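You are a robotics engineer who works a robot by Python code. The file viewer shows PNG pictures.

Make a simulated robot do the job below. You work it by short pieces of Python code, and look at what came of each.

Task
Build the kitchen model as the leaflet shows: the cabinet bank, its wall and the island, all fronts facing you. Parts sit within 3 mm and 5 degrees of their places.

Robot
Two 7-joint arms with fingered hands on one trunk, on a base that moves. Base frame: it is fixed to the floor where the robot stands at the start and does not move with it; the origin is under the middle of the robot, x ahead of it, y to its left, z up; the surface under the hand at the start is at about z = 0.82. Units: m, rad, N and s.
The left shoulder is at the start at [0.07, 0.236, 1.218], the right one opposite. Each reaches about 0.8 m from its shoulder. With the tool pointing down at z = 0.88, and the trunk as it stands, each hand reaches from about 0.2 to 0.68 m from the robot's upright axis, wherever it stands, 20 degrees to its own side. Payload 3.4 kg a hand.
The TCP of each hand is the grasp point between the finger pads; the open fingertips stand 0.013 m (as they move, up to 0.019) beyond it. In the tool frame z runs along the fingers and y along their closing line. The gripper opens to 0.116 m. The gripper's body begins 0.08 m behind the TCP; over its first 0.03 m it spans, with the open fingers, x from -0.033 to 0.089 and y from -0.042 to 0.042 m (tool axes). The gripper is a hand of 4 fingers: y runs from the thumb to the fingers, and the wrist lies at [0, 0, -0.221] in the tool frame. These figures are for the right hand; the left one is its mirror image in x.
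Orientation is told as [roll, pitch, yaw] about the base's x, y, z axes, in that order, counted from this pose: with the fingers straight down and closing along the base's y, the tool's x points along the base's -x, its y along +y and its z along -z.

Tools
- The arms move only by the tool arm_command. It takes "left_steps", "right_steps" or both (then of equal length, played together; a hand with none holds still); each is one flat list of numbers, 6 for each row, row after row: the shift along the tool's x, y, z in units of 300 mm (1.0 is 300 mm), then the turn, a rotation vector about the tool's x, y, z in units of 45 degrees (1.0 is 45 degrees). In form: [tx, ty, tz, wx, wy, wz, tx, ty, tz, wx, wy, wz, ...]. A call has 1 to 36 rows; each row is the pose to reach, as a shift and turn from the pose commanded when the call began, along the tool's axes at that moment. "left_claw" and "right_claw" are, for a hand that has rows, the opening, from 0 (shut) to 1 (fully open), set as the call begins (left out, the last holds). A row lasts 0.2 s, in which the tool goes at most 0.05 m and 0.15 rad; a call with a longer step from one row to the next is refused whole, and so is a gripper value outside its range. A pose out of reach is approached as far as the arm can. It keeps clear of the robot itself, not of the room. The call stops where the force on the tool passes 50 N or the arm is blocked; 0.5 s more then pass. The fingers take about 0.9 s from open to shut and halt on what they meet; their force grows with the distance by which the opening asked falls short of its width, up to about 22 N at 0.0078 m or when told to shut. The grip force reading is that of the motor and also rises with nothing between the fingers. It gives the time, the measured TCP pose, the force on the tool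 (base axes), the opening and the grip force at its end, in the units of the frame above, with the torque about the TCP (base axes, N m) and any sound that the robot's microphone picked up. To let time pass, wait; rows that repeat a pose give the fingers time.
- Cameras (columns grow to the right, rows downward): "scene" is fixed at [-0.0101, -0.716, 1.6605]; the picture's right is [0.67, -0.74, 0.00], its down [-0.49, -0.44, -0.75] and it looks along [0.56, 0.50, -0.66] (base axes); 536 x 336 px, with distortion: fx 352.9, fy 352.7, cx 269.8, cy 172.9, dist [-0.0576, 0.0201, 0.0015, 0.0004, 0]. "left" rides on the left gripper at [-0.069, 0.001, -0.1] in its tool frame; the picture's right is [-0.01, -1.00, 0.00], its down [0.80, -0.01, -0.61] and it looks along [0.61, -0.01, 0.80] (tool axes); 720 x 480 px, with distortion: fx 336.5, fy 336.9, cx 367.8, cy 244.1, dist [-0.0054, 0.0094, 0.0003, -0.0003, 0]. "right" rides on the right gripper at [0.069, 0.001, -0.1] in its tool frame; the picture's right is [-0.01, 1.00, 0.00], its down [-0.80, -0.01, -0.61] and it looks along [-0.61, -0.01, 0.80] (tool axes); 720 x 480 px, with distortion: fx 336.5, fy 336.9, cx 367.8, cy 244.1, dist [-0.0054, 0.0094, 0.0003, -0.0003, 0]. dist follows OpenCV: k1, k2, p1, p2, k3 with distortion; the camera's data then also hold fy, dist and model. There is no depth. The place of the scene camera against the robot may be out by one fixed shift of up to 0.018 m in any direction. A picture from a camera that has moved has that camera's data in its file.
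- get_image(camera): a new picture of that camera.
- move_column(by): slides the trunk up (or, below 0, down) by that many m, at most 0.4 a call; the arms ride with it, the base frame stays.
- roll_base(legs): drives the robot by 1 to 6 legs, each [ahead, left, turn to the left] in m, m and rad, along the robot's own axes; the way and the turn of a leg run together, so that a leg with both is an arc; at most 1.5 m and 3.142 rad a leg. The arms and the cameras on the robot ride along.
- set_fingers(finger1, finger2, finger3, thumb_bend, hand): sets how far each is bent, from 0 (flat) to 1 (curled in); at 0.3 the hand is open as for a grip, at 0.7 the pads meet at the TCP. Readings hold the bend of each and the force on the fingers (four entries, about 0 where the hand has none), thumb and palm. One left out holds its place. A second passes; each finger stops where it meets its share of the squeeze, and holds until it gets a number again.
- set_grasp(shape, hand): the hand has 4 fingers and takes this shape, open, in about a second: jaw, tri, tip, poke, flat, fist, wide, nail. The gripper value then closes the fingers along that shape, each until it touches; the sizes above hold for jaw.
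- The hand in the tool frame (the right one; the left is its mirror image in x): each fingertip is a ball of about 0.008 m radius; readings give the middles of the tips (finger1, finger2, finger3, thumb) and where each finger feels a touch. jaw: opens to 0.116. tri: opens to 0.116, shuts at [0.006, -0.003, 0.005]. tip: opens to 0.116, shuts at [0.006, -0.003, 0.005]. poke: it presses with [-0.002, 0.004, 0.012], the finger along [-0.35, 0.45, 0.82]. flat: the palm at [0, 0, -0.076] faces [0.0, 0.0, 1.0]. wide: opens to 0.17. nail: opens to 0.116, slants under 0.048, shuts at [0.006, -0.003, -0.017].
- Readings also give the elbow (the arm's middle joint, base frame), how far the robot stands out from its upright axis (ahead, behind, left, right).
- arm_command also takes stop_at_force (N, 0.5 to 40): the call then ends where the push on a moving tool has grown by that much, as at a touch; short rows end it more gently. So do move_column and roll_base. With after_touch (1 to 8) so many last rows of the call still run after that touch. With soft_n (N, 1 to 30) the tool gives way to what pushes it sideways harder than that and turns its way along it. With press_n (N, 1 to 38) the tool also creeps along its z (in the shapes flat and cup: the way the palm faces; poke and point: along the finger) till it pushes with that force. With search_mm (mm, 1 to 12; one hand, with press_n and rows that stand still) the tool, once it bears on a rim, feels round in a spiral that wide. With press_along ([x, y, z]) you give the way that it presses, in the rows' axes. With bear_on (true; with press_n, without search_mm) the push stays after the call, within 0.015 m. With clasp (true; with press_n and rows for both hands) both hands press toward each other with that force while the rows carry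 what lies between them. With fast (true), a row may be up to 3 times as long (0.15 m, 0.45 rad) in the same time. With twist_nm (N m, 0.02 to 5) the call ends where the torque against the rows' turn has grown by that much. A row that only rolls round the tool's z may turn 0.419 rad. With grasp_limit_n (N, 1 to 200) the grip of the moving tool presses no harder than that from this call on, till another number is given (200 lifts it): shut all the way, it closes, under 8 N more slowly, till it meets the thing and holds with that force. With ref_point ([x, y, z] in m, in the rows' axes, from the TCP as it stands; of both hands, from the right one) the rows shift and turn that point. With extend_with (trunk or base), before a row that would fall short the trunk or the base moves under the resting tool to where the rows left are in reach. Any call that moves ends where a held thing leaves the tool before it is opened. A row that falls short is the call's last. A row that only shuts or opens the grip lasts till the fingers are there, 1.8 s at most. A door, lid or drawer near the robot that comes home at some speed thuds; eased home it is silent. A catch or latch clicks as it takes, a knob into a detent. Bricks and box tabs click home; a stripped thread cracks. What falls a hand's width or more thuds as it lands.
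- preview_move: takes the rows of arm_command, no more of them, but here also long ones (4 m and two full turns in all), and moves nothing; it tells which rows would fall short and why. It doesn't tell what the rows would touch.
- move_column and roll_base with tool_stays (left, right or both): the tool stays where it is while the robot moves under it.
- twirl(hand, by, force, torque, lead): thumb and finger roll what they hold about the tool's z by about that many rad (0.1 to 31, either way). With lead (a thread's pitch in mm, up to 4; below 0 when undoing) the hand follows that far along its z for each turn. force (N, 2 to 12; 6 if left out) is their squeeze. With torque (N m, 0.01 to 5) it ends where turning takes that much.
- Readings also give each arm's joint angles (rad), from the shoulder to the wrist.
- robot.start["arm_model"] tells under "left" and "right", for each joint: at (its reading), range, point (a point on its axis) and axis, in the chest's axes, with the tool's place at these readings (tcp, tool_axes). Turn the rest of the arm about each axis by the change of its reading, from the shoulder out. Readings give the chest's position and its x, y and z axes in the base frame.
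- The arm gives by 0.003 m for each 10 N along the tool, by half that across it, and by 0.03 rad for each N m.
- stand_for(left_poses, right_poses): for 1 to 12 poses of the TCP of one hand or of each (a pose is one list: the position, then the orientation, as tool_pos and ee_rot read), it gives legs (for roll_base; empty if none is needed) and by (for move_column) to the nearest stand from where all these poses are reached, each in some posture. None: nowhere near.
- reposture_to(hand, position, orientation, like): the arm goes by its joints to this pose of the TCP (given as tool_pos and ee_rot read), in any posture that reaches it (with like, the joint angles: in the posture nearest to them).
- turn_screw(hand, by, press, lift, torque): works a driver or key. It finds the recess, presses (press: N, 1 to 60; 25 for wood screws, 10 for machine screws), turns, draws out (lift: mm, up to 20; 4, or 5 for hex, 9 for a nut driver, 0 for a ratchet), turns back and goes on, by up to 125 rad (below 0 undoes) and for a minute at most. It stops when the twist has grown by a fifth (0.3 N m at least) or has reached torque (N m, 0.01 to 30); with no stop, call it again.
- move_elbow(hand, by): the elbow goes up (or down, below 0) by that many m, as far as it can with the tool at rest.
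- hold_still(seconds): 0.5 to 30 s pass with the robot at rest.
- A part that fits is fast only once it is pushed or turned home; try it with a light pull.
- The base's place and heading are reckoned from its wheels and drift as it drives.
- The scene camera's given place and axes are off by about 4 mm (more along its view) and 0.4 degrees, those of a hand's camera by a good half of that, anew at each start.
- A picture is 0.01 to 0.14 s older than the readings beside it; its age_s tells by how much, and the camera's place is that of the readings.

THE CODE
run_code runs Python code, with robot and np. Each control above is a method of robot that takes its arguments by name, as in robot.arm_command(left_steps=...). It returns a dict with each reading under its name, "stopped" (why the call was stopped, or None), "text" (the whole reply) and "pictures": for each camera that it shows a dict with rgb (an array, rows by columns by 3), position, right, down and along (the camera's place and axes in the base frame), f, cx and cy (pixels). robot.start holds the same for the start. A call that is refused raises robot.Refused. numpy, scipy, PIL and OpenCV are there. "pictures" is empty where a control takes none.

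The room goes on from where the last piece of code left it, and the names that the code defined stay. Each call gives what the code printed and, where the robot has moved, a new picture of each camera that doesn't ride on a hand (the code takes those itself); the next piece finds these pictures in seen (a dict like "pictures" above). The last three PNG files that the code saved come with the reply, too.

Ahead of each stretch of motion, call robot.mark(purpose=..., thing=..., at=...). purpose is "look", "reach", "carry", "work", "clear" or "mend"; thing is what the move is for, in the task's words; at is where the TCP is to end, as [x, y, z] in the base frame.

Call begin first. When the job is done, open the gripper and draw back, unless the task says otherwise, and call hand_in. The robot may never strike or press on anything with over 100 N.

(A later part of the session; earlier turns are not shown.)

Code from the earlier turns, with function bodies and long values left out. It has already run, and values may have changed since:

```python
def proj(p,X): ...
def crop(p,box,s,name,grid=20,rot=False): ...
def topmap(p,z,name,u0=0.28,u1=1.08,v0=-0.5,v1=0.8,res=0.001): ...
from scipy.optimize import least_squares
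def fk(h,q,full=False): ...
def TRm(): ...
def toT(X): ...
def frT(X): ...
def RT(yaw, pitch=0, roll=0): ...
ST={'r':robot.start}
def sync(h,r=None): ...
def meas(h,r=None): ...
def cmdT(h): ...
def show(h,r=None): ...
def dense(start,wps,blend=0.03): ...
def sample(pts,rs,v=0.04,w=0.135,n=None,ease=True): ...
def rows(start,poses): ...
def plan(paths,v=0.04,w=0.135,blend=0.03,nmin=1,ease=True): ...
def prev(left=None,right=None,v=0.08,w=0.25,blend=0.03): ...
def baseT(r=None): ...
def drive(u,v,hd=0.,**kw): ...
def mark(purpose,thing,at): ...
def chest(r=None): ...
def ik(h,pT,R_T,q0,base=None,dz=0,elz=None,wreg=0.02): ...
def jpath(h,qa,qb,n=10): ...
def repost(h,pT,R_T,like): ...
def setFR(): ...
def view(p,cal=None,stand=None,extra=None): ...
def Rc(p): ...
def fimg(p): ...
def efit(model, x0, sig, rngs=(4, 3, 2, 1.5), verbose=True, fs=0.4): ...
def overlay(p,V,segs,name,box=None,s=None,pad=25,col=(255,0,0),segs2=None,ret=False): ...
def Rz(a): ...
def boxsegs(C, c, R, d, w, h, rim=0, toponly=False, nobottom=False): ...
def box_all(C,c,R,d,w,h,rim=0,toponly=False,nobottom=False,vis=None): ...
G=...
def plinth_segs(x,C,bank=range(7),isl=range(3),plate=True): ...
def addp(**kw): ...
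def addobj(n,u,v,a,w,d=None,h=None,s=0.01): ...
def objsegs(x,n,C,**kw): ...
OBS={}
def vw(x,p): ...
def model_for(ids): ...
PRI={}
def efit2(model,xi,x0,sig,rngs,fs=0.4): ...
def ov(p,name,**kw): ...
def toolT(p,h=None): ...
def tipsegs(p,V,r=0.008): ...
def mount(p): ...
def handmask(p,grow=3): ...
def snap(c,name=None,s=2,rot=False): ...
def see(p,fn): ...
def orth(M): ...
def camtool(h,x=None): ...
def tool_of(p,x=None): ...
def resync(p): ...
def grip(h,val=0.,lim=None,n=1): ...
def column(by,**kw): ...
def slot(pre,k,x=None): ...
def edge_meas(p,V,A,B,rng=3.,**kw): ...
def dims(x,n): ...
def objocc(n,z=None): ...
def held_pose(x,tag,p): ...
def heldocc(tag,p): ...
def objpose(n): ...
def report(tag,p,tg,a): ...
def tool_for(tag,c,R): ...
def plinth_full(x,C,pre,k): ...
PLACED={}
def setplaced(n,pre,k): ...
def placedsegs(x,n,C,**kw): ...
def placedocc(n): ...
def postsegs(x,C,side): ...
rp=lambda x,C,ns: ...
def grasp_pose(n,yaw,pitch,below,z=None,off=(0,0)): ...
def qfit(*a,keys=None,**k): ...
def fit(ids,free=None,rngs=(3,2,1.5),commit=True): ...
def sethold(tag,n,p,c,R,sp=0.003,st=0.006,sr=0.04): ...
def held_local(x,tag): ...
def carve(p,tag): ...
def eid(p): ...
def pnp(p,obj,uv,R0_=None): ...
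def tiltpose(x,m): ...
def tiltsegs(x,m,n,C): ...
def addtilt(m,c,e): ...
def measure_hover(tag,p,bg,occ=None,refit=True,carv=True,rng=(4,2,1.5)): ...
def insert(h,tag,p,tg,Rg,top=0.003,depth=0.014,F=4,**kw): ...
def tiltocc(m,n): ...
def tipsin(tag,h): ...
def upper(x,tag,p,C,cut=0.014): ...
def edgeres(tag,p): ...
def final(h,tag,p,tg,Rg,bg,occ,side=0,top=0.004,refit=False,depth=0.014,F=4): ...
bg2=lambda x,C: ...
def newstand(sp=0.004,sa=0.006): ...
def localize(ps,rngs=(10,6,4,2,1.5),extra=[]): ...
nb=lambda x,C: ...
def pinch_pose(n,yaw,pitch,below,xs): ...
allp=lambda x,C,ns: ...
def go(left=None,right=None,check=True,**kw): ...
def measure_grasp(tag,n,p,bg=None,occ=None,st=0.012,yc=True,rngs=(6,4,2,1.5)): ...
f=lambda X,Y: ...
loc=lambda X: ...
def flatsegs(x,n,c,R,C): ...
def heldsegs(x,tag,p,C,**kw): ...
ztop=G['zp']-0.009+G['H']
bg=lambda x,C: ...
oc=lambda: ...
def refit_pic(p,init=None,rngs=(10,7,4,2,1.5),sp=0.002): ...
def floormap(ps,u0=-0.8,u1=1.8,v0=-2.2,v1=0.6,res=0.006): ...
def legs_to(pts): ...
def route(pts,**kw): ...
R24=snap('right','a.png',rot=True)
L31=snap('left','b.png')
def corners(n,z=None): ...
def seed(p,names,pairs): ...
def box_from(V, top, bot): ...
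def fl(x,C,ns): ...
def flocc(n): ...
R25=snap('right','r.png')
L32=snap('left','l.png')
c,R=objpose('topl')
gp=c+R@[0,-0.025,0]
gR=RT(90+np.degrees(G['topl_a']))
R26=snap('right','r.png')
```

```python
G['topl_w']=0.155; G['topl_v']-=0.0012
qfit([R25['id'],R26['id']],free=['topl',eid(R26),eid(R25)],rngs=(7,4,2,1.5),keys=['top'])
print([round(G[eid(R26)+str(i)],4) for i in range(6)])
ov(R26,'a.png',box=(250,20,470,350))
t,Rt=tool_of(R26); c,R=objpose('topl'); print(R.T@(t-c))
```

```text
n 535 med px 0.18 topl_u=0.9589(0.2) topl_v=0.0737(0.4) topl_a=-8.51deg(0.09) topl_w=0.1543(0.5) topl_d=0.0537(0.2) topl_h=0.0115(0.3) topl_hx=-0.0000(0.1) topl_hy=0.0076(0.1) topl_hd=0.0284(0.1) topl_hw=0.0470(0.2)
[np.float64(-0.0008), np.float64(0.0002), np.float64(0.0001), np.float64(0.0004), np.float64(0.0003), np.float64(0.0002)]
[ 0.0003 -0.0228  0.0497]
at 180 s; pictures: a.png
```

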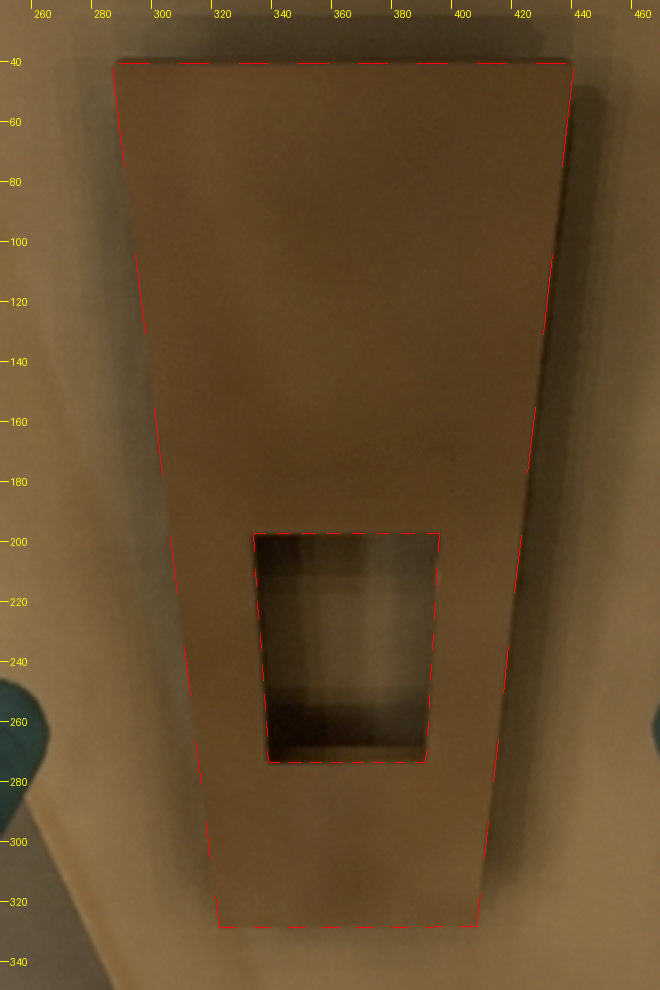

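```python
resync(R26)
c,R=objpose('topl'); gp=c+R@[0,-0.023,0]; gR=RT(90+np.degrees(G['topl_a']))
print(ST['r']['right_fingertips'])
go(right=[(gp+[0,0,0.019],gR)],v=0.02,blend=0,right_claw=0.6,quiet=True)
r=go(right=[(gp+[0,0,0.009],gR)],v=0.002,blend=0,stop_at_force=2.5)
t,_=meas('right')
r=go(right=[(t+[0,0,0.0008],gR)],v=0.002,blend=0,nmin=2,hold=3,right_claw=0.36,grasp_limit_n=12)
print(r['right_fingertips'],r['right_finger forces'])
R27=snap('right','r.png')
```

```text
tool by camera [0.9559 0.0512 0.8705] [-0.05  0.04 81.73]
[[0.019, 0.0487, 0.0057], [-0.0199, 0.0488, 0.0049], [-0.0197, -0.0486, 0.0056], [0.0189, -0.049, 0.0037]]
NOTE ["right joints allow a turn about the tool's z of: [4.014, -1.92]"]
STOPPED stopped in row 7 (right hand): the force on the tool changed by as much as was asked; the commanded pose now lies on the row's line, as far along as the tool got
NOTE ["right joints allow a turn about the tool's z of: [4.014, -1.92]", "stopped in row 7 (right hand): the force on the tool changed by as much as was asked; the commanded pose now lies on the row's line, as far along as the tool got"]
right T [0.9551 0.0529 0.8323] rpy [ 0.   0.1 81.4] F [-0.1 -0.1 -0.4] Tq [ 0.01  0.03 -0.01] open 0.0688 gf 0.1 q [1.299, 0.532, -1.656, 0.925, 1.515, -1.251, -1.014] stop stopped in row 7 (right hand): the force on the tool changed by as much as was asked; the commanded pose now lies on the row's line, as far along as the tool got
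NOTE ["right joints allow a turn about the tool's z of: [4.014, -1.92]"]
right T [0.9551 0.0528 0.8325] rpy [-0.1  0.2 81.3] F [-0.4  1.1 -0.1] Tq [-0.01 -0.04  0.  ] open 0.0487 gf 11.5 q [1.299, 0.531, -1.656, 0.923, 1.515, -1.253, -1.012] stop None
[[0.0187, 0.0329, 0.0041], [-0.0184, 0.0328, 0.0036], [-0.0188, -0.032, 0.0053], [0.0192, -0.0305, 0.0046]] [10.3, 10.4, 10.6, 0.0, 10.8, 0.0]
pic 73 right
at 184 s; pictures: scene, r.png
```

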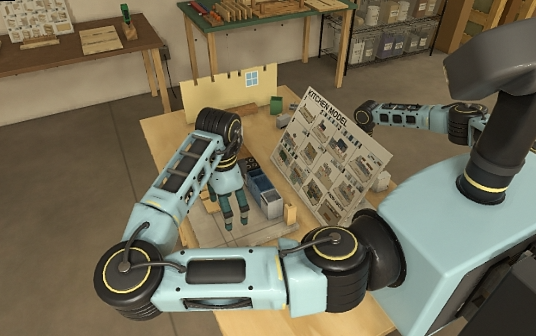

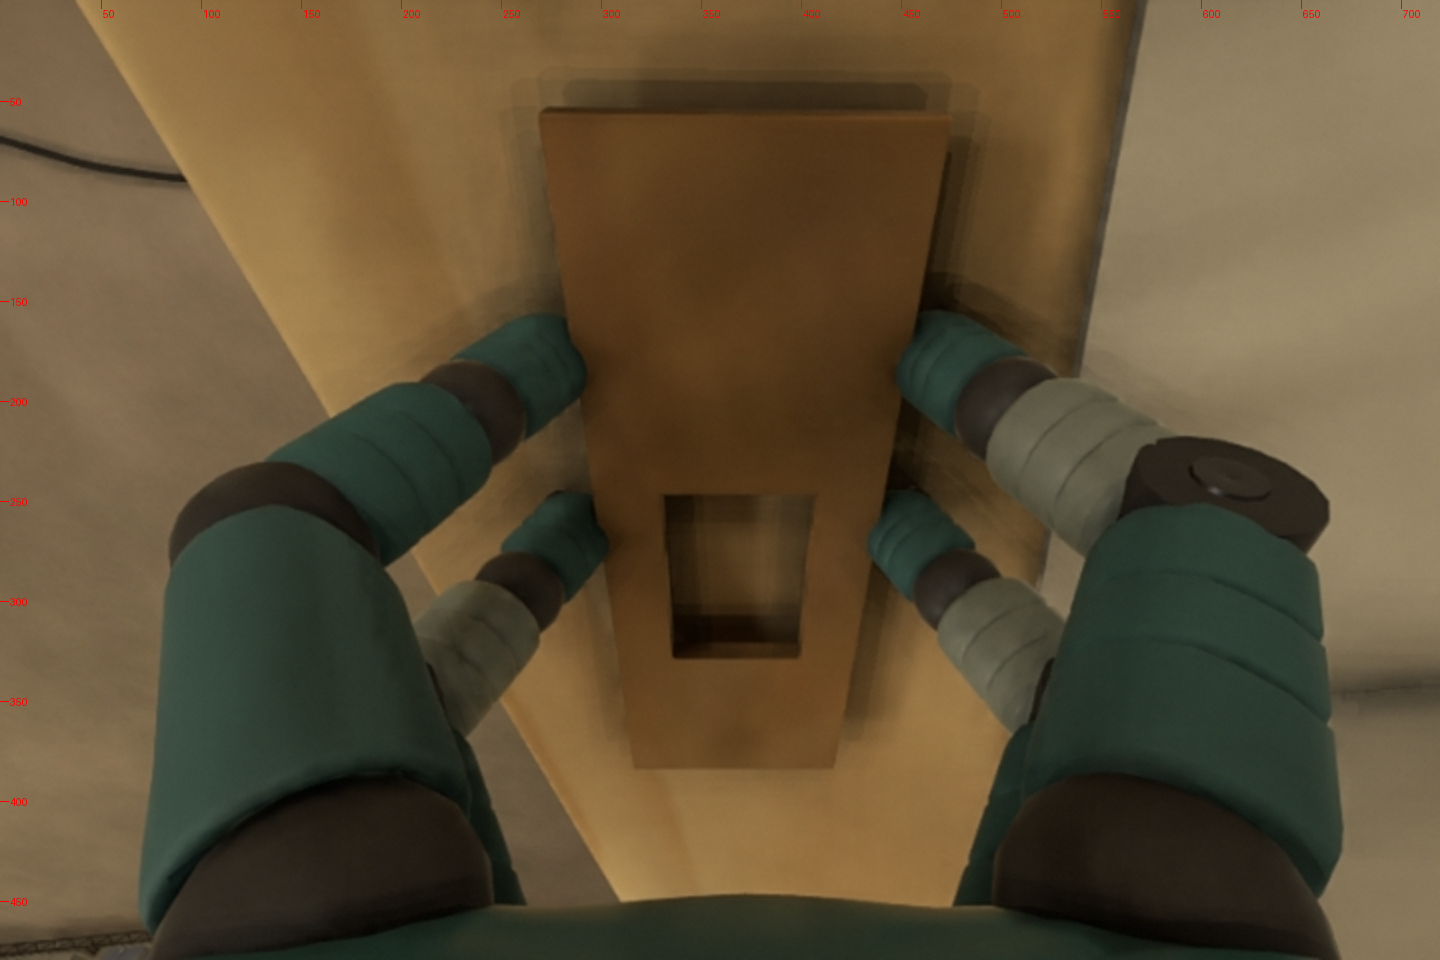

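```python
for i in range(6): addp(**{eid(R27)+str(i):(G[eid(R26)+str(i)],0.0006 if i<3 else 0.0012)})
_see=see
def see(p,fn):
    OBS[p['id']]=(p,fn)
    for i in range(6):
        if f"e{p['id']}_{i}" not in G: addp(**{f"e{p['id']}_{i}":(0.,0.0006 if i<3 else 0.0012)})
measure_grasp('h11','topl',R27,yc=False)
ov(R27,'a.png',box=(250,30,490,400))
t,Rt=meas('right')
mark('carry','long worktop',[0.579,0.015,0.917])
go(right=[(t+[0,0,0.11],Rt),(np.array([0.975,-0.135,1.04]),Rt)],v=0.035,blend=0.06)
R28=snap('right'); see(R28,lambda x,C:heldsegs(x,'h11',R28,C)); carve(R28,'h11'); ov(R28,'b.png',box=(250,30,490,400)); edgeres('h11',R28)
```

```text
n 57 med px 0.17 h11_p0=-0.0226(0.1) h11_r0=-0.0093(7.5) h11_p1=0.0017(0.1) h11_r1=-0.0050(11.1) h11_p2=0.0124(0.4) h11_r2=-0.0186(2.2)
part bottom [0.9565 0.0741 0.8217] minus target [-2.4  0.4  0.9] rot [-0.53 -0.29 -1.06]
tips in part [[-30.6, -41.8, 8.2], [-31.0, -4.7, 8.9], [33.8, -3.4, 7.0], [32.8, -41.4, 7.4]]
edge res [0.3, -0.8, 0.1, -0.0, -0.4, -0.5, 1.2, -0.0]
NOTE ["right joints allow a turn about the tool's z of: [3.491, -2.269]"]
right T [ 0.9779 -0.1377  1.0394] rpy [-0.1  0.1 81.2] F [ 0.2 -0.3  0. ] Tq [-0.02 -0.01 -0.02] open 0.0486 gf 11.9 q [1.592, 1.286, -1.471, 2.126, 1.637, -1.669, -0.583] stop None
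pic 74 right
edge res [0.1, -0.9, 0.0, -0.1, -0.2, 0.5, 0.9, -0.0]
at 186 s; pictures: scene, a.png, b.png
```

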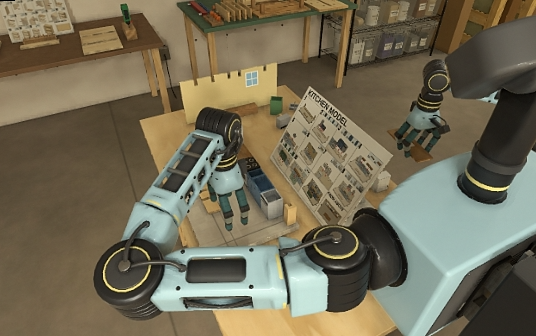

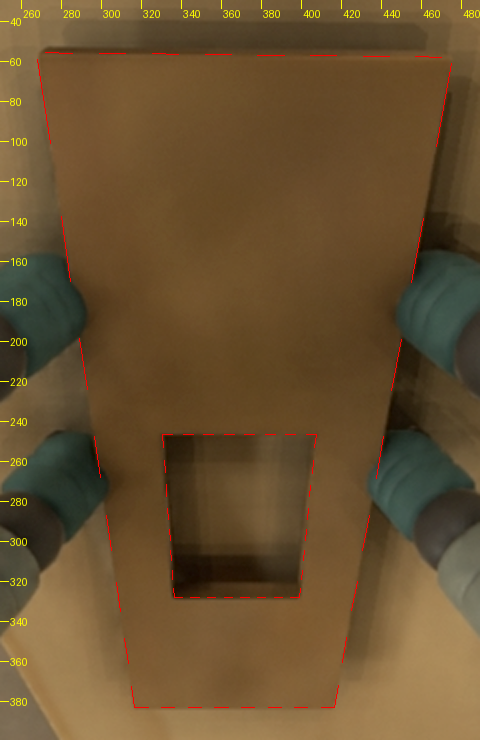

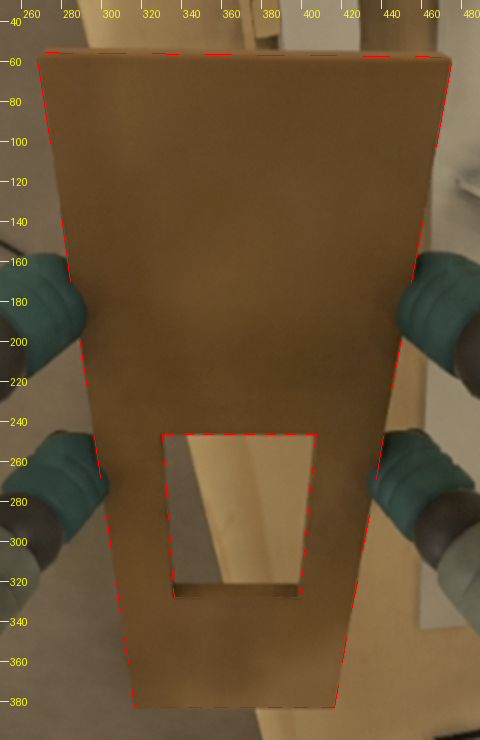

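```python
route([(0.69,-0.75,90),(0.35,-0.75,90),(0.01,-0.41,0),(0.18,0.22,0)])
newstand(0.03,0.04)
print(meas('right')[0],meas('left')[0])
R29=snap('right','r.png'); L33=snap('left','l.png')
```

```text
[[-0.214, 0.004, 0.005], [-0.0, 0.34, 0.0], [0.0, 0.534, -1.571], [0.17, 0.63, 0.0]]
base [0.2013 0.2055] 0.3 None
[ 0.6019 -0.0734  1.0399] [0.5968 0.4946 1.0581]
pic 75 right
pic 76 left
at 198 s; pictures: scene, r.png, l.png
```

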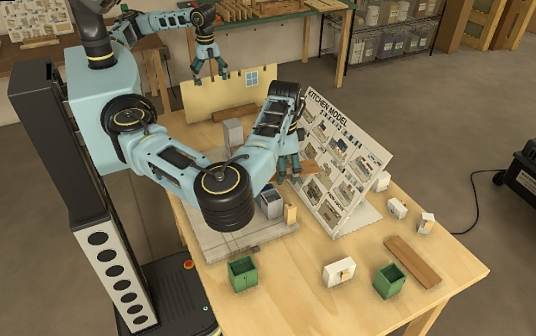

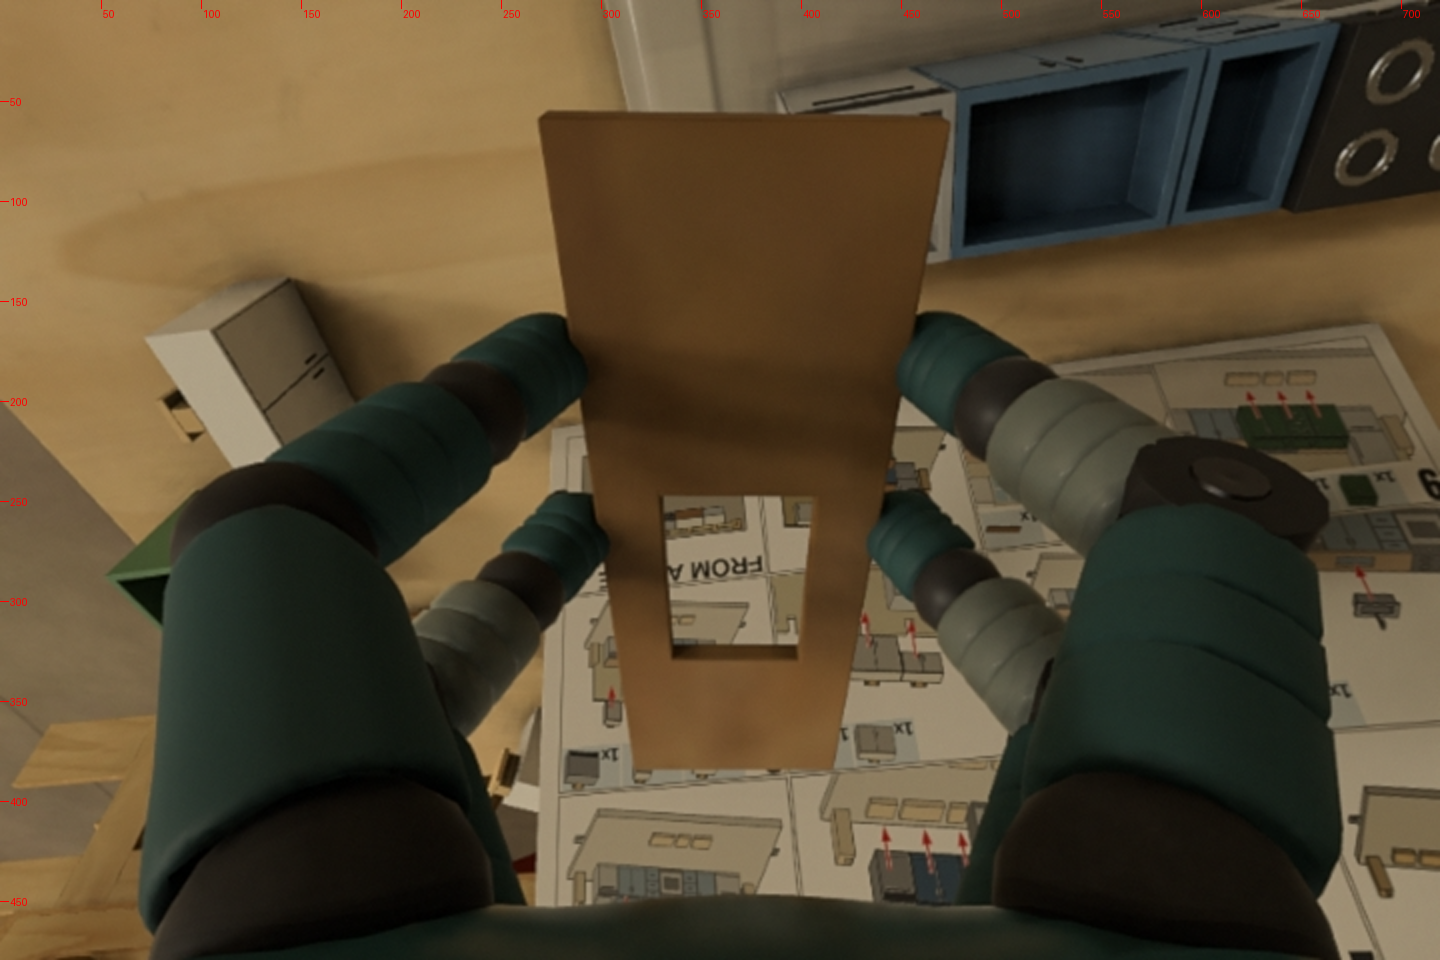

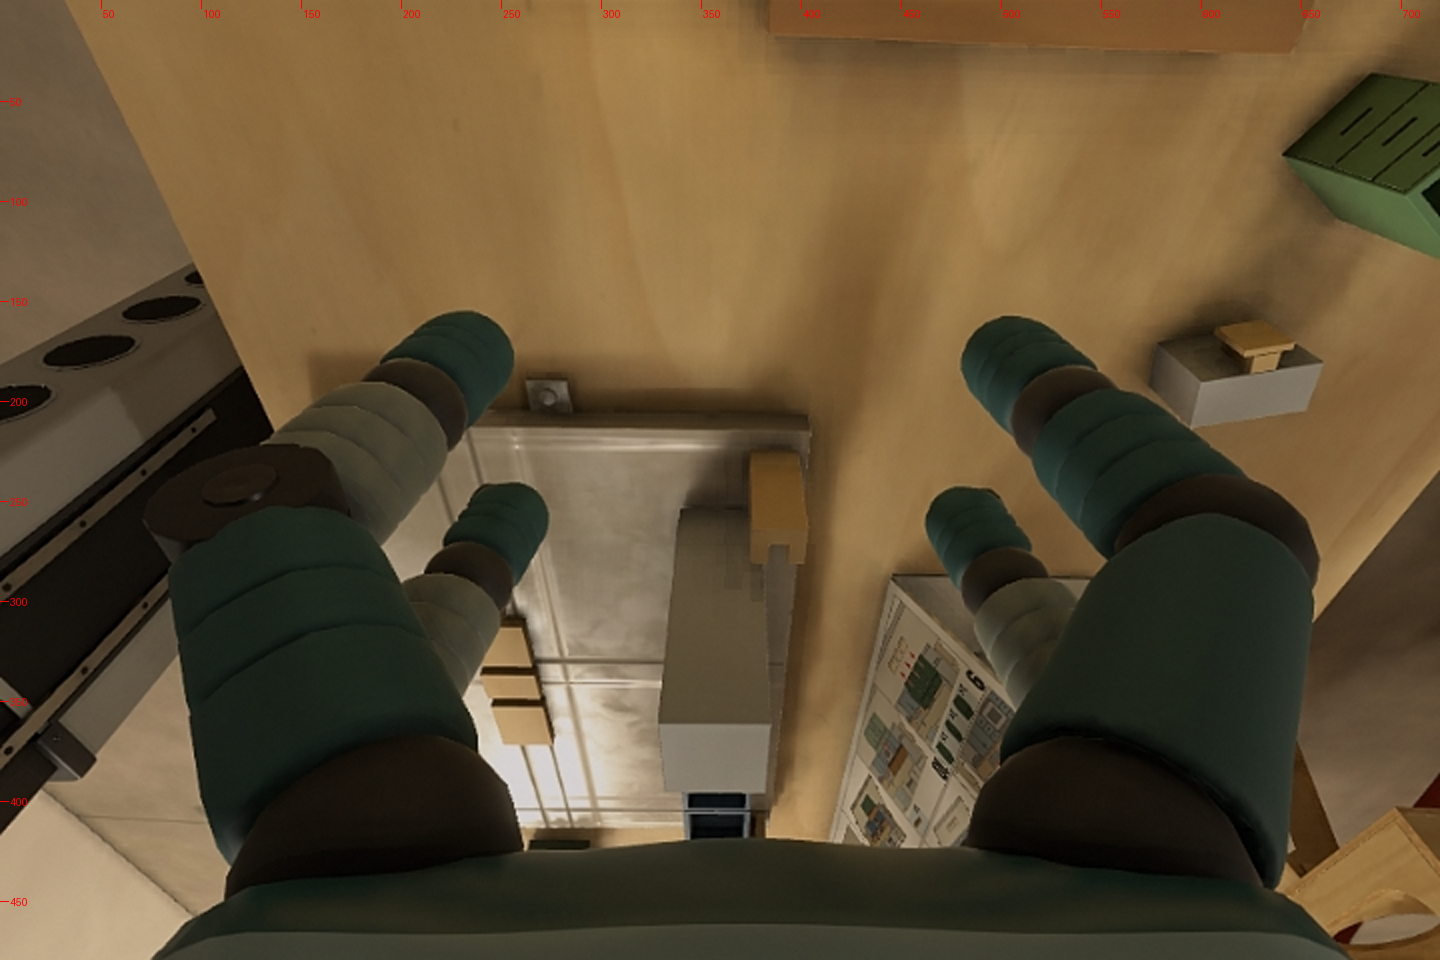

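```python
def pc(n,a,b,k=1):
    d,w,h=dims(G,n); m=n+'P'; return np.array([G[m+'_u'],G[m+'_v'],G['zp']-0.009+k*h])+Rz(G[m+'_a'])@[a*d/2,b*w/2,0]
def seed2(obs):
    k=obs[0][0]['stand']; ks=[f's{k}_{i}' for i in range(3)]
    def f(z):
        x=dict(G); x.update(zip(ks,z)); return np.concatenate([proj(vw(x,p),X)[0]-uv for p,X,uv in obs])
    s=least_squares(f,[G[q_] for q_ in ks]); print(s.x,s.fun.round(1)); G.update(zip(ks,s.x))
    for q_ in ks: PRI[q_]=G[q_]
seed2([(R29,pc('blue2',-1,-1),(478,46)),(R29,pc('blue2',1,-1),(475,129.5)),(R29,pc('drawL',-1,1),(668,12)),(R29,pc('drawL',1,1),(641,105)),(L33,pc('fridge',-1,1),(330,362)),(L33,pc('fridge',1,1),(385,362)),(L33,pc('fridge',-1,-1),(333,396))])
bankocc=lambda:[placedocc(n) for n in PLACED]
see(R29,lambda x,C:allp(x,C,['dish','blue2','drawL','oven'])+rp(x,C,['wc1'])); R29['occ']=lambda:bankocc()+[heldocc('h11',R29),objocc('wc1')]
see(L33,lambda x,C:allp(x,C,['fridge'])+postsegs(x,C,'l')+plinth_segs(x,C,[],range(3))+rp(x,C,['green3'])); L33['occ']=lambda:bankocc()+[objocc('green3')]
localize([L33,R29],rngs=(4,3,2,1.5)); print(baseT())
ov(R29,'a.png',box=(60,0,720,260)); ov(L33,'b.png',box=(220,20,720,420))
```

```text
[ 0.0013 -0.0071 -0.3682] [ 0.1  0.3 -0.1  0.6  2.4 -0.2 -1.5  0.1 -0.4  0.9  0.5  1.5 -0.5  1.3]
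n 995 med px 0.3
stand 6 tool shift mm [-12.   11.3   0. ] dheading deg 0.28
(array([0.1907, 0.2187]), -1.610428428383548e-05)
at 198 s; pictures: a.png, b.png
```

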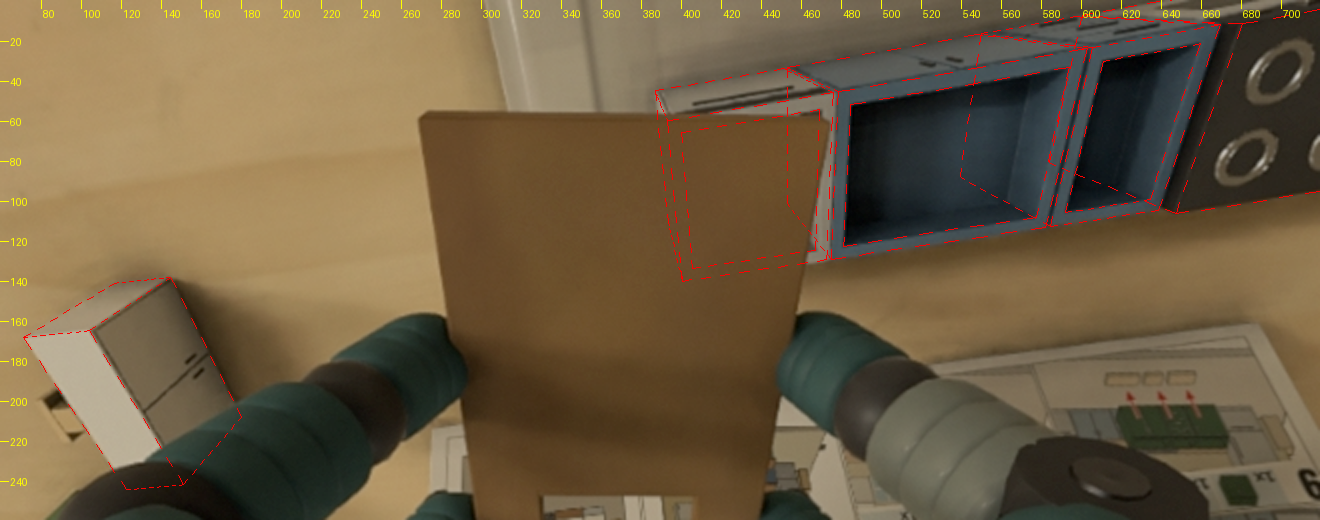

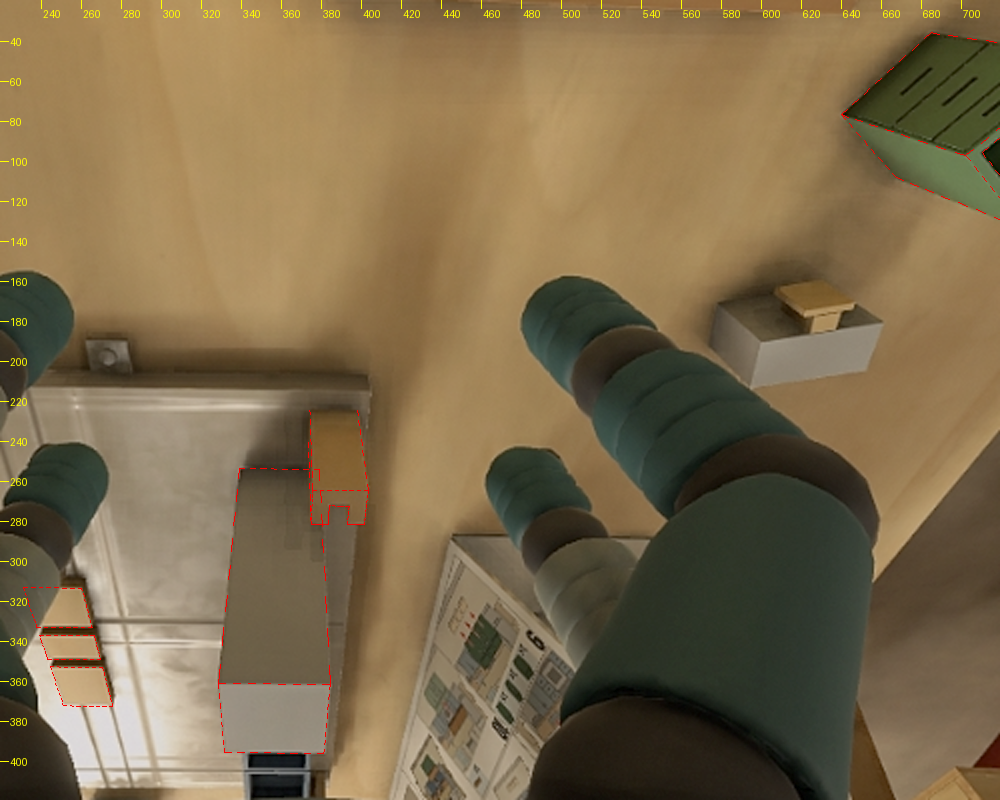

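```python
Rp_=Rz(G['pa'])
tg=np.array([0.5791,0.038,ztop])
resync(R29)
p1,R1_=tool_for('h11',tg+[0,0,0.075],Rp_); p2,R2_=tool_for('h11',tg+[0,0,0.03],Rp_)
mark('carry','long worktop',tool_for('h11',tg-[0,0,0.0066],Rp_)[0])
go(right=[(p1,R1_),(p2,R2_)],v=0.035,blend=0.03,hold=1)
R30=snap('right','r.png')
bg=lambda x,C:allp(x,C,['dish','blue2','drawL','oven','fridge'])+postsegs(x,C,'r')+plinth_segs(x,C,[],range(3))
measure_hover('h11',R30,bg,bankocc,refit=False); report('h11',R30,tg,G['pa']); edgeres('h11',R30)
ov(R30,'a.png',box=(200,0,720,420))
```

```text
tool by camera [ 0.589  -0.0624  1.0411] [-0.06  0.28 -8.36]
NOTE ["right joints allow a turn about the tool's z of: [5.061, -0.873]"]
right T [0.5824 0.0146 0.9506] rpy [ 0.3 -0.4 90.7] F [-0.2 -0.7 -0.8] Tq [0.   0.   0.02] open 0.0488 gf 11.8 q [1.403, 1.07, -1.574, 2.154, 1.426, -1.485, -2.065] stop None
pic 77 right
n 245 med px 0.35
e [-0.0002, 0.0006, 0.0012, 0.0025, 0.0001, 0.0002]
part bottom [0.5803 0.0382 0.9389] minus target [ 1.2  0.2 28.1] rot [ 0.13  0.16 -0.14]
edge res [0.4, -1.1, 0.3, 1.5, -0.5, -2.2, 0.9, -1.3]
at 201 s; pictures: scene, r.png, a.png
```

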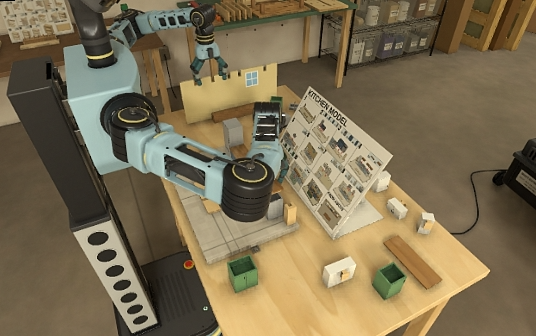

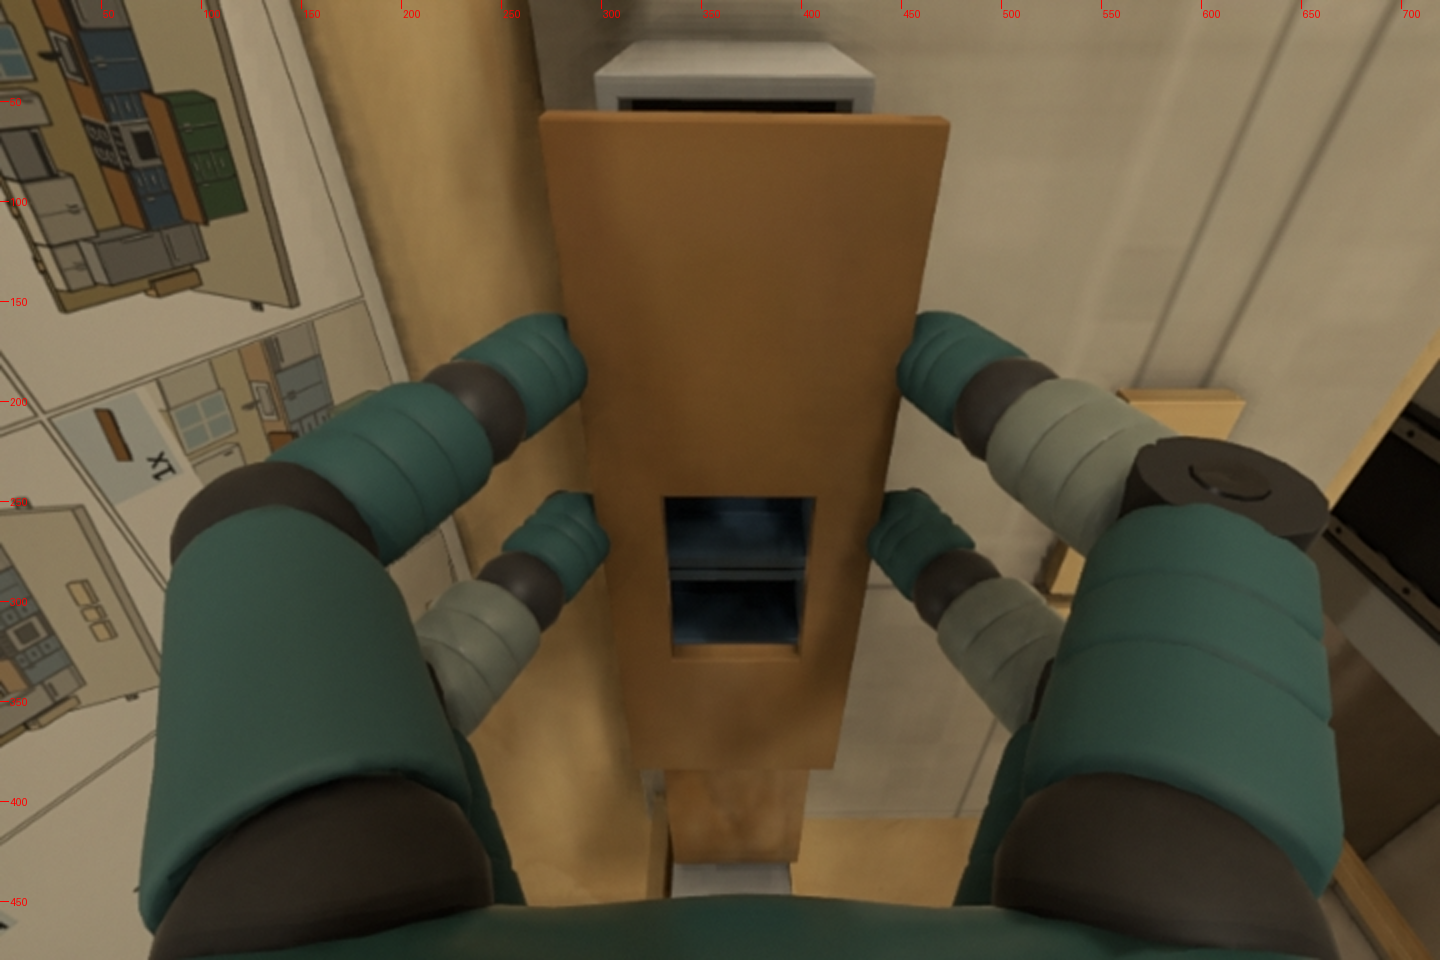

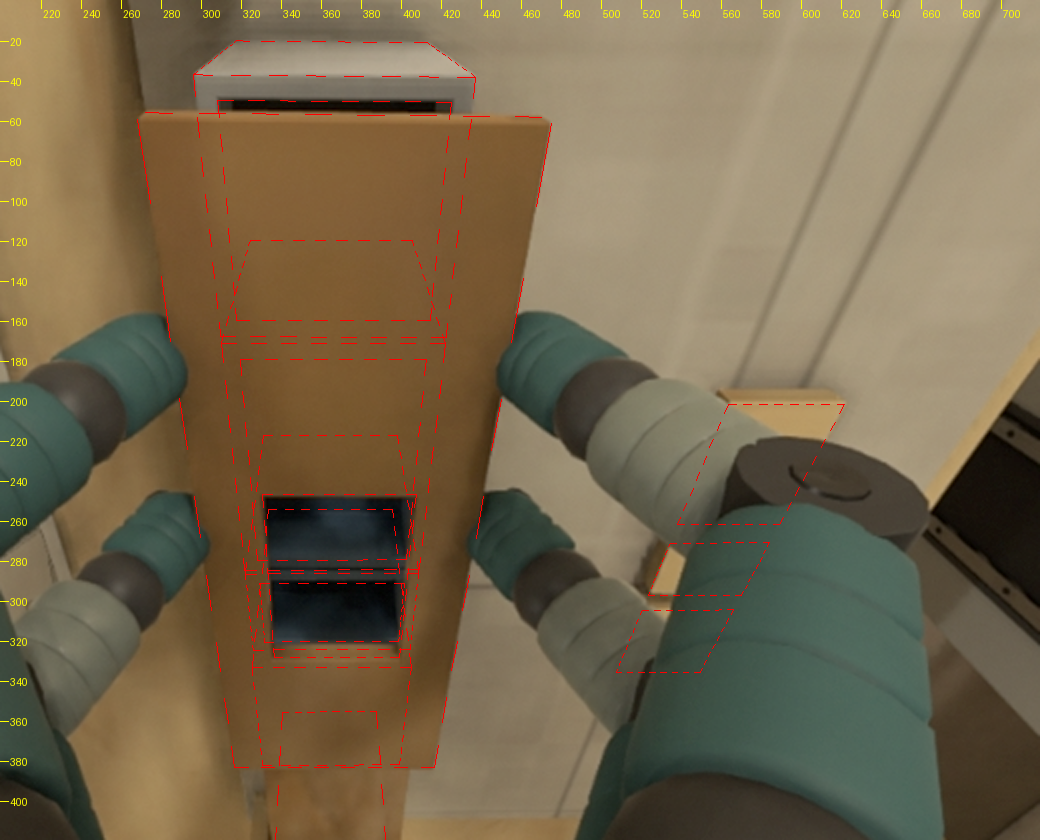

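```python
def ptop(x,C,n): return boxsegs(C,[x[n+'P_u'],x[n+'P_v'],x[n+'P_z']],Rz(x[n+'P_a']),x[n+'P_d'],x[n+'P_w'],x[n+'P_h'])
bg=lambda x,C:allp(x,C,['dish','blue2','drawL','oven','fridge'])+postsegs(x,C,'r')+plinth_segs(x,C,[],range(3))+ptop(x,C,'tops')
measure_hover('h11',R30,bg,bankocc,refit=False); report('h11',R30,tg,G['pa'])
R31=final('right','h11',R30,tg,Rp_,bg,bankocc,top=0.004,depth=0.009)
ov(R31,'a.png',box=(230,0,520,420))
```

```text
n 291 med px 0.36
e [-0.0003, 0.0007, 0.0009, 0.0027, 0.0003, -0.0002]
part bottom [0.5804 0.0382 0.9392] minus target [ 1.3  0.2 28.5] rot [ 0.14  0.17 -0.17]
tool by camera [0.5824 0.0155 0.9514] [ 0.38 -0.51 90.58]
NOTE ["right joints allow a turn about the tool's z of: [5.061, -0.873]"]
pic 78 right
n 230 med px 0.28
e [-0.0009, 0.0008, 0.0002, 0.0002, 0.0006, -0.0001]
part bottom [0.58   0.038  0.9161] minus target [ 0.9 -0.   5.4] rot [-0.11 -0.3  -0.14]
edge res [0.4, -1.3, 0.3, 1.0, -0.3, -0.4, 1.6, -1.4]
tool by camera [0.5819 0.0153 0.9284] [-0.09 -0.25 90.61]
STOPPED stopped in row 6 (right hand): the force on the tool changed by as much as was asked; the commanded pose now lies on the row's line, as far along as the tool got
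NOTE ["right joints allow a turn about the tool's z of: [5.061, -0.873]", "stopped in row 6 (right hand): the force on the tool changed by as much as was asked; the commanded pose now lies on the row's line, as far along as the tool got"]
right T [0.5795 0.0142 0.9161] rpy [ 0.3 -0.3 91.2] F [ 0.8 -0.2 -0.2] Tq [-0.05  0.   -0.05] open 0.0488 gf 11.7 q [1.333, 1.061, -1.613, 2.131, 1.344, -1.419, -2.073] stop stopped in row 6 (right hand): the force on the tool changed by as much as was asked; the commanded pose now lies on the row's line, as far along as the tool got
part bottom by reading minus target [-1.9 -1.2 -6.9]
pic 79 right
n 271 med px 0.49
e [-0.0012, -0.0003, -0.0005, -0.0004, 0.0001, 0.002]
part bottom [0.5782 0.0374 0.9052] minus target [-0.9 -0.6 -5.5] rot [0.03 0.03 0.41]
edge res [0.2, -1.6, 0.0, None, -0.2, -0.9, 1.2, -1.8]
at 204 s; pictures: scene, a.png
```

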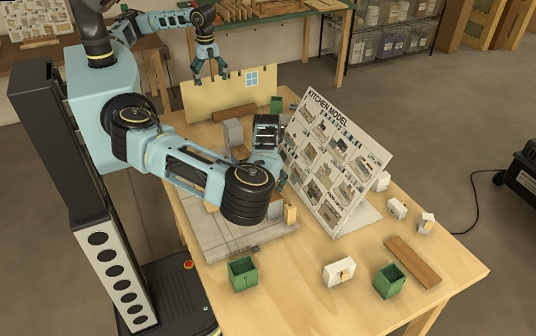

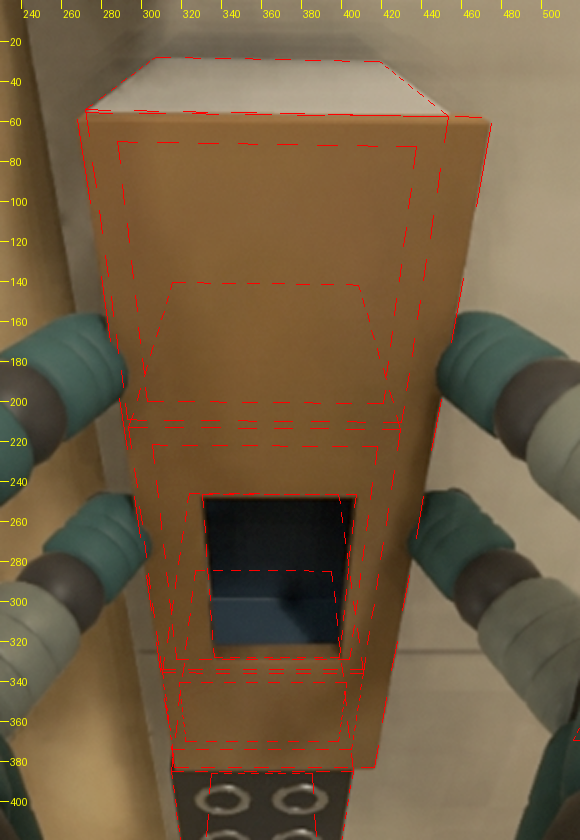

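```python
t,Rt=meas('right'); tl,Rl=meas('left')
b,a=baseT()
pr=np.array([b[0]+0.36,b[1]-0.33,1.05]); pl=np.array([b[0]+0.44,b[1]+0.35,1.085])
mark('clear','long worktop',pr)
go(right=[(t+[0,0,0.001],Rt)],nmin=2,hold=1,right_claw=0.66,quiet=True)
go(right=[(t+[0,0,0.05],Rt),(pr,RT(90))],left=[(pl,RT(-25))],v=0.035,blend=0.035,left_claw=0.55)
R32=snap('right','r.png'); L34=snap('left','l.png')
```

```text
NOTE ["right joints allow a turn about the tool's z of: [5.061, -0.873]"]
NOTE ["left joints allow a turn about the tool's z of: [1.571, -4.363]", "right joints allow a turn about the tool's z of: [5.411, -0.524]"]
left T [0.6304 0.5686 1.0854] rpy [  0.    0.  -25.2] F [ 0.3  0.1 -0.2] Tq [-0.03 -0.01 -0.01] open 0.0633 gf 0.0 q [1.442, 1.264, -1.176, 1.866, -1.529, 1.841, -1.41] stop None
right T [ 0.5508 -0.1112  1.0492] rpy [-0.3 -0.2 89.7] F [ 0.1  0.7 -0.1] Tq [-0.02 -0.01  0.03] open 0.0742 gf 0.0 q [1.52, 1.525, -1.363, 2.236, 1.663, -1.691, -2.419] stop None
pic 80 right
pic 81 left
at 209 s; pictures: scene, r.png, l.png
```

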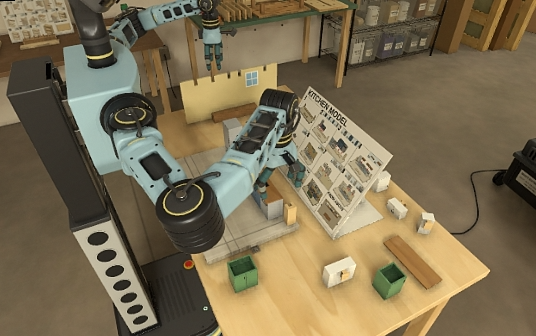

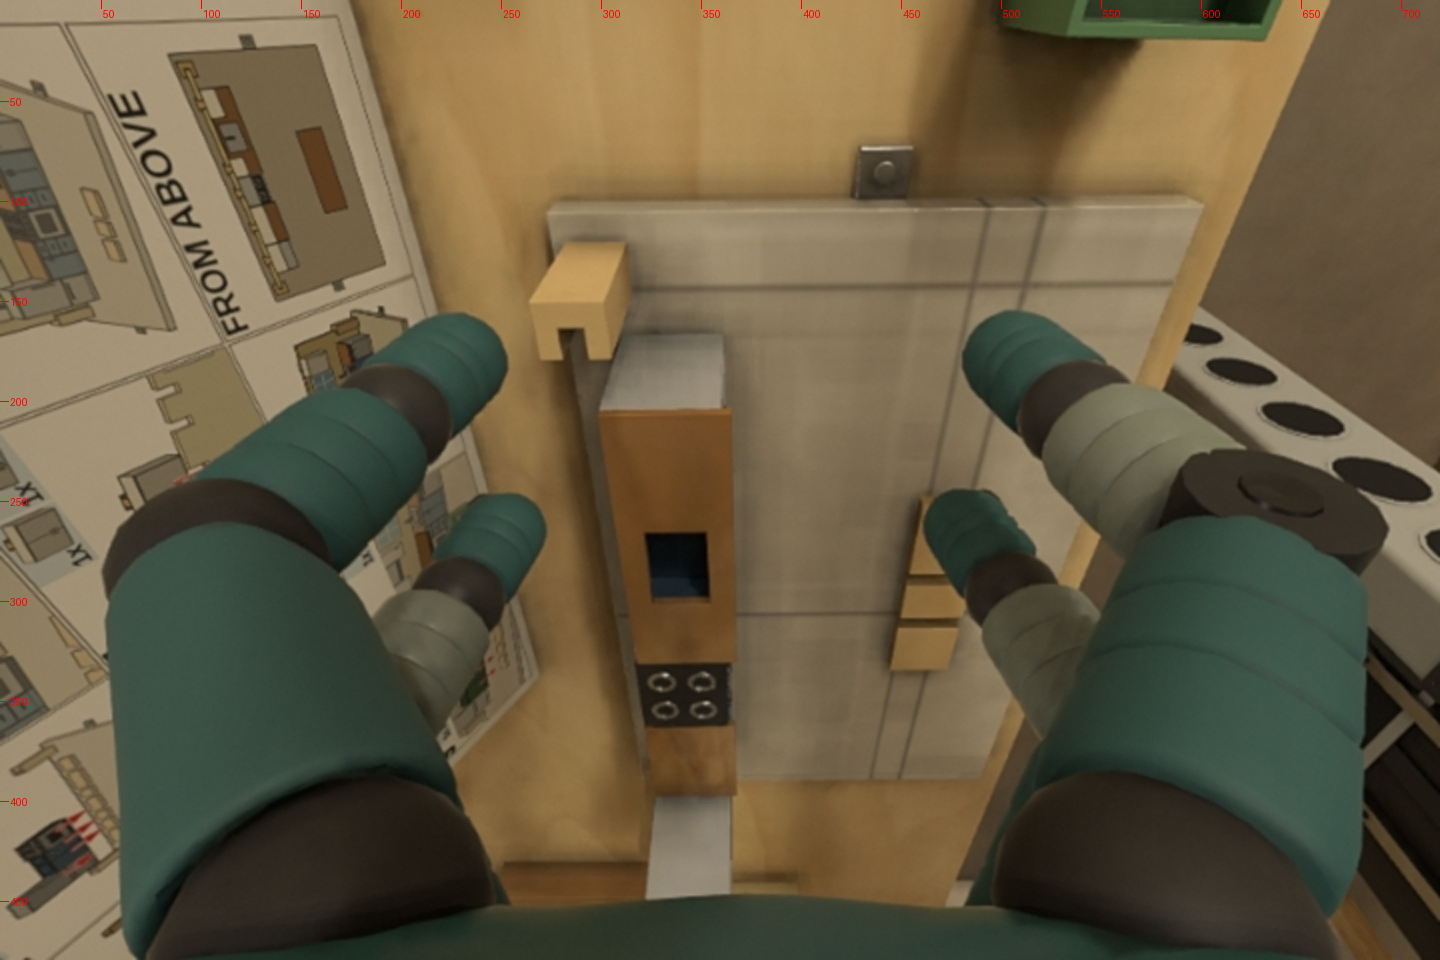

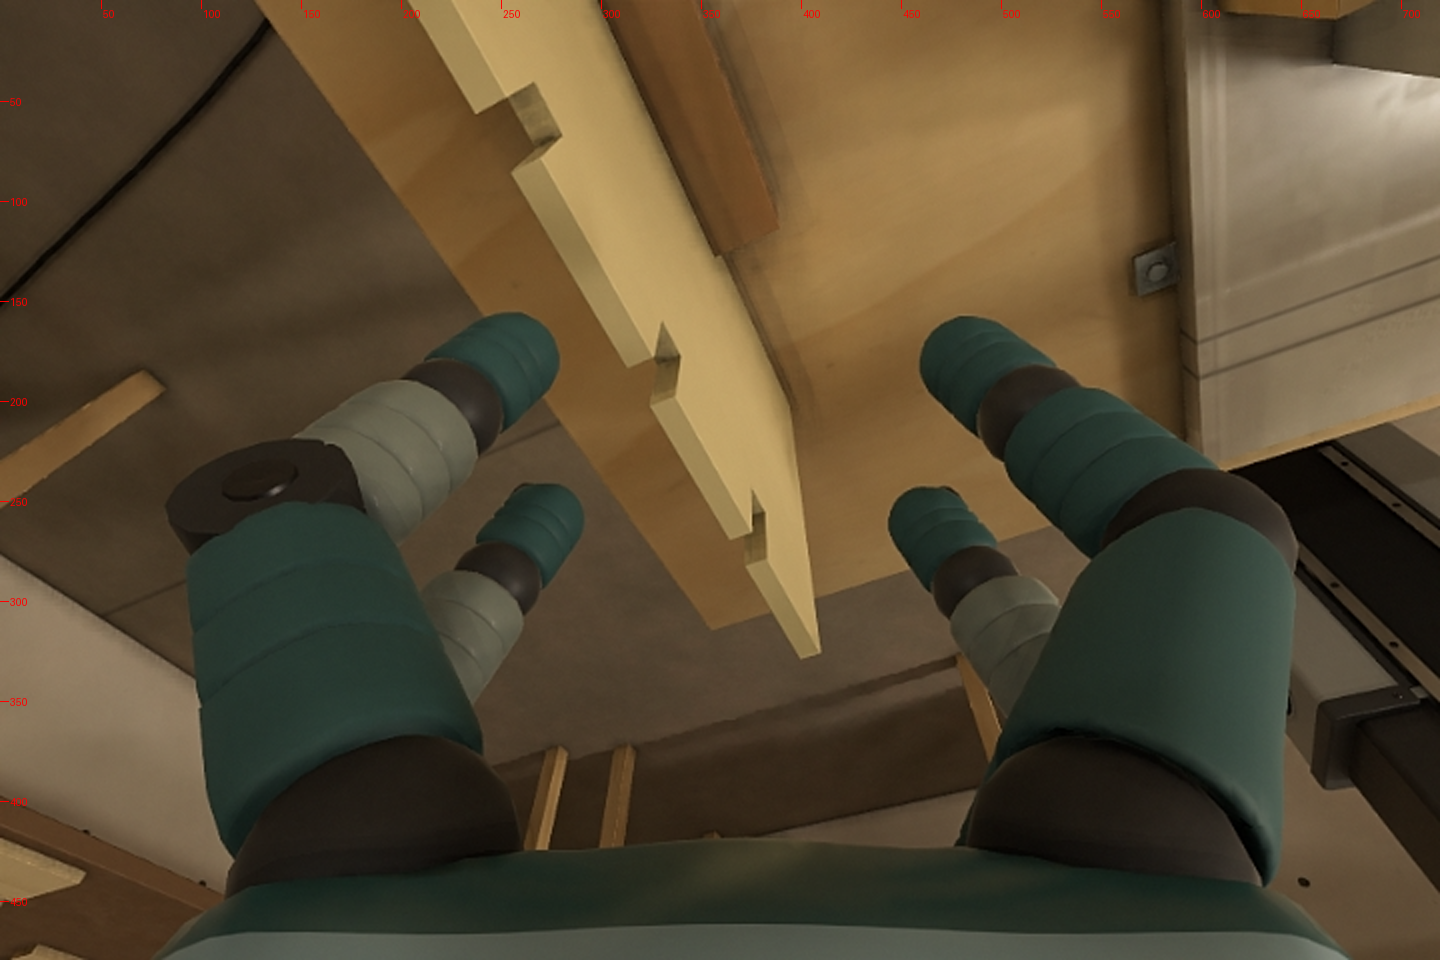

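```python
addp(toplP_u=(0.5791,0.002),toplP_v=(0.038,0.002),toplP_a=(0.,0.02),toplP_z=(ztop-0.0066,0.002))
def ptopl(x,C): return flatsegs(x,'topl',np.array([x['toplP_u'],x['toplP_v'],x['toplP_z']]),Rz(x['toplP_a']),C)
def topocc():
    return [(np.array([G['toplP_u'],G['toplP_v'],ztop+0.0025]),Rz(G['toplP_a']),np.array([G['topl_d'],G['topl_w'],0.005])/2),(np.array([G['topsP_u'],G['topsP_v'],ztop+0.0025]),Rz(0),np.array([G['topsP_d'],G['topsP_w'],0.005])/2)]
see(R32,lambda x,C:allp(x,C,['dish','oven','fridge'])+postsegs(x,C,'r')+plinth_segs(x,C,[],range(3))+ptop(x,C,'tops')+ptopl(x,C)+rp(x,C,['green2']))
R32['occ']=lambda:bankocc()+topocc()+[objocc('green2')]
qfit([R32['id']],free=[eid(R32),'toplP'],rngs=(4,3,2,1.5),keys=['toplP']); print('expected z',ztop-0.0066,[round(G[eid(R32)+str(i)],4) for i in range(6)])
ov(R32,'a.png',box=(250,100,400,420),s=4)
crop(L34,(200,0,420,220),5,'b.png'); crop(L34,(300,150,440,340),6,'c.png')
```

```text
n 623 med px 0.24 toplP_u=0.5780(0.1) toplP_v=0.0370(0.3) toplP_a=0.17deg(0.13) toplP_z=0.9059(0.4)
expected z 0.9041076305934065 [np.float64(-0.0005), np.float64(0.0014), np.float64(0.0003), np.float64(0.0004), np.float64(0.0), np.float64(0.0009)]
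at 209 s; pictures: a.png, b.png, c.png
```

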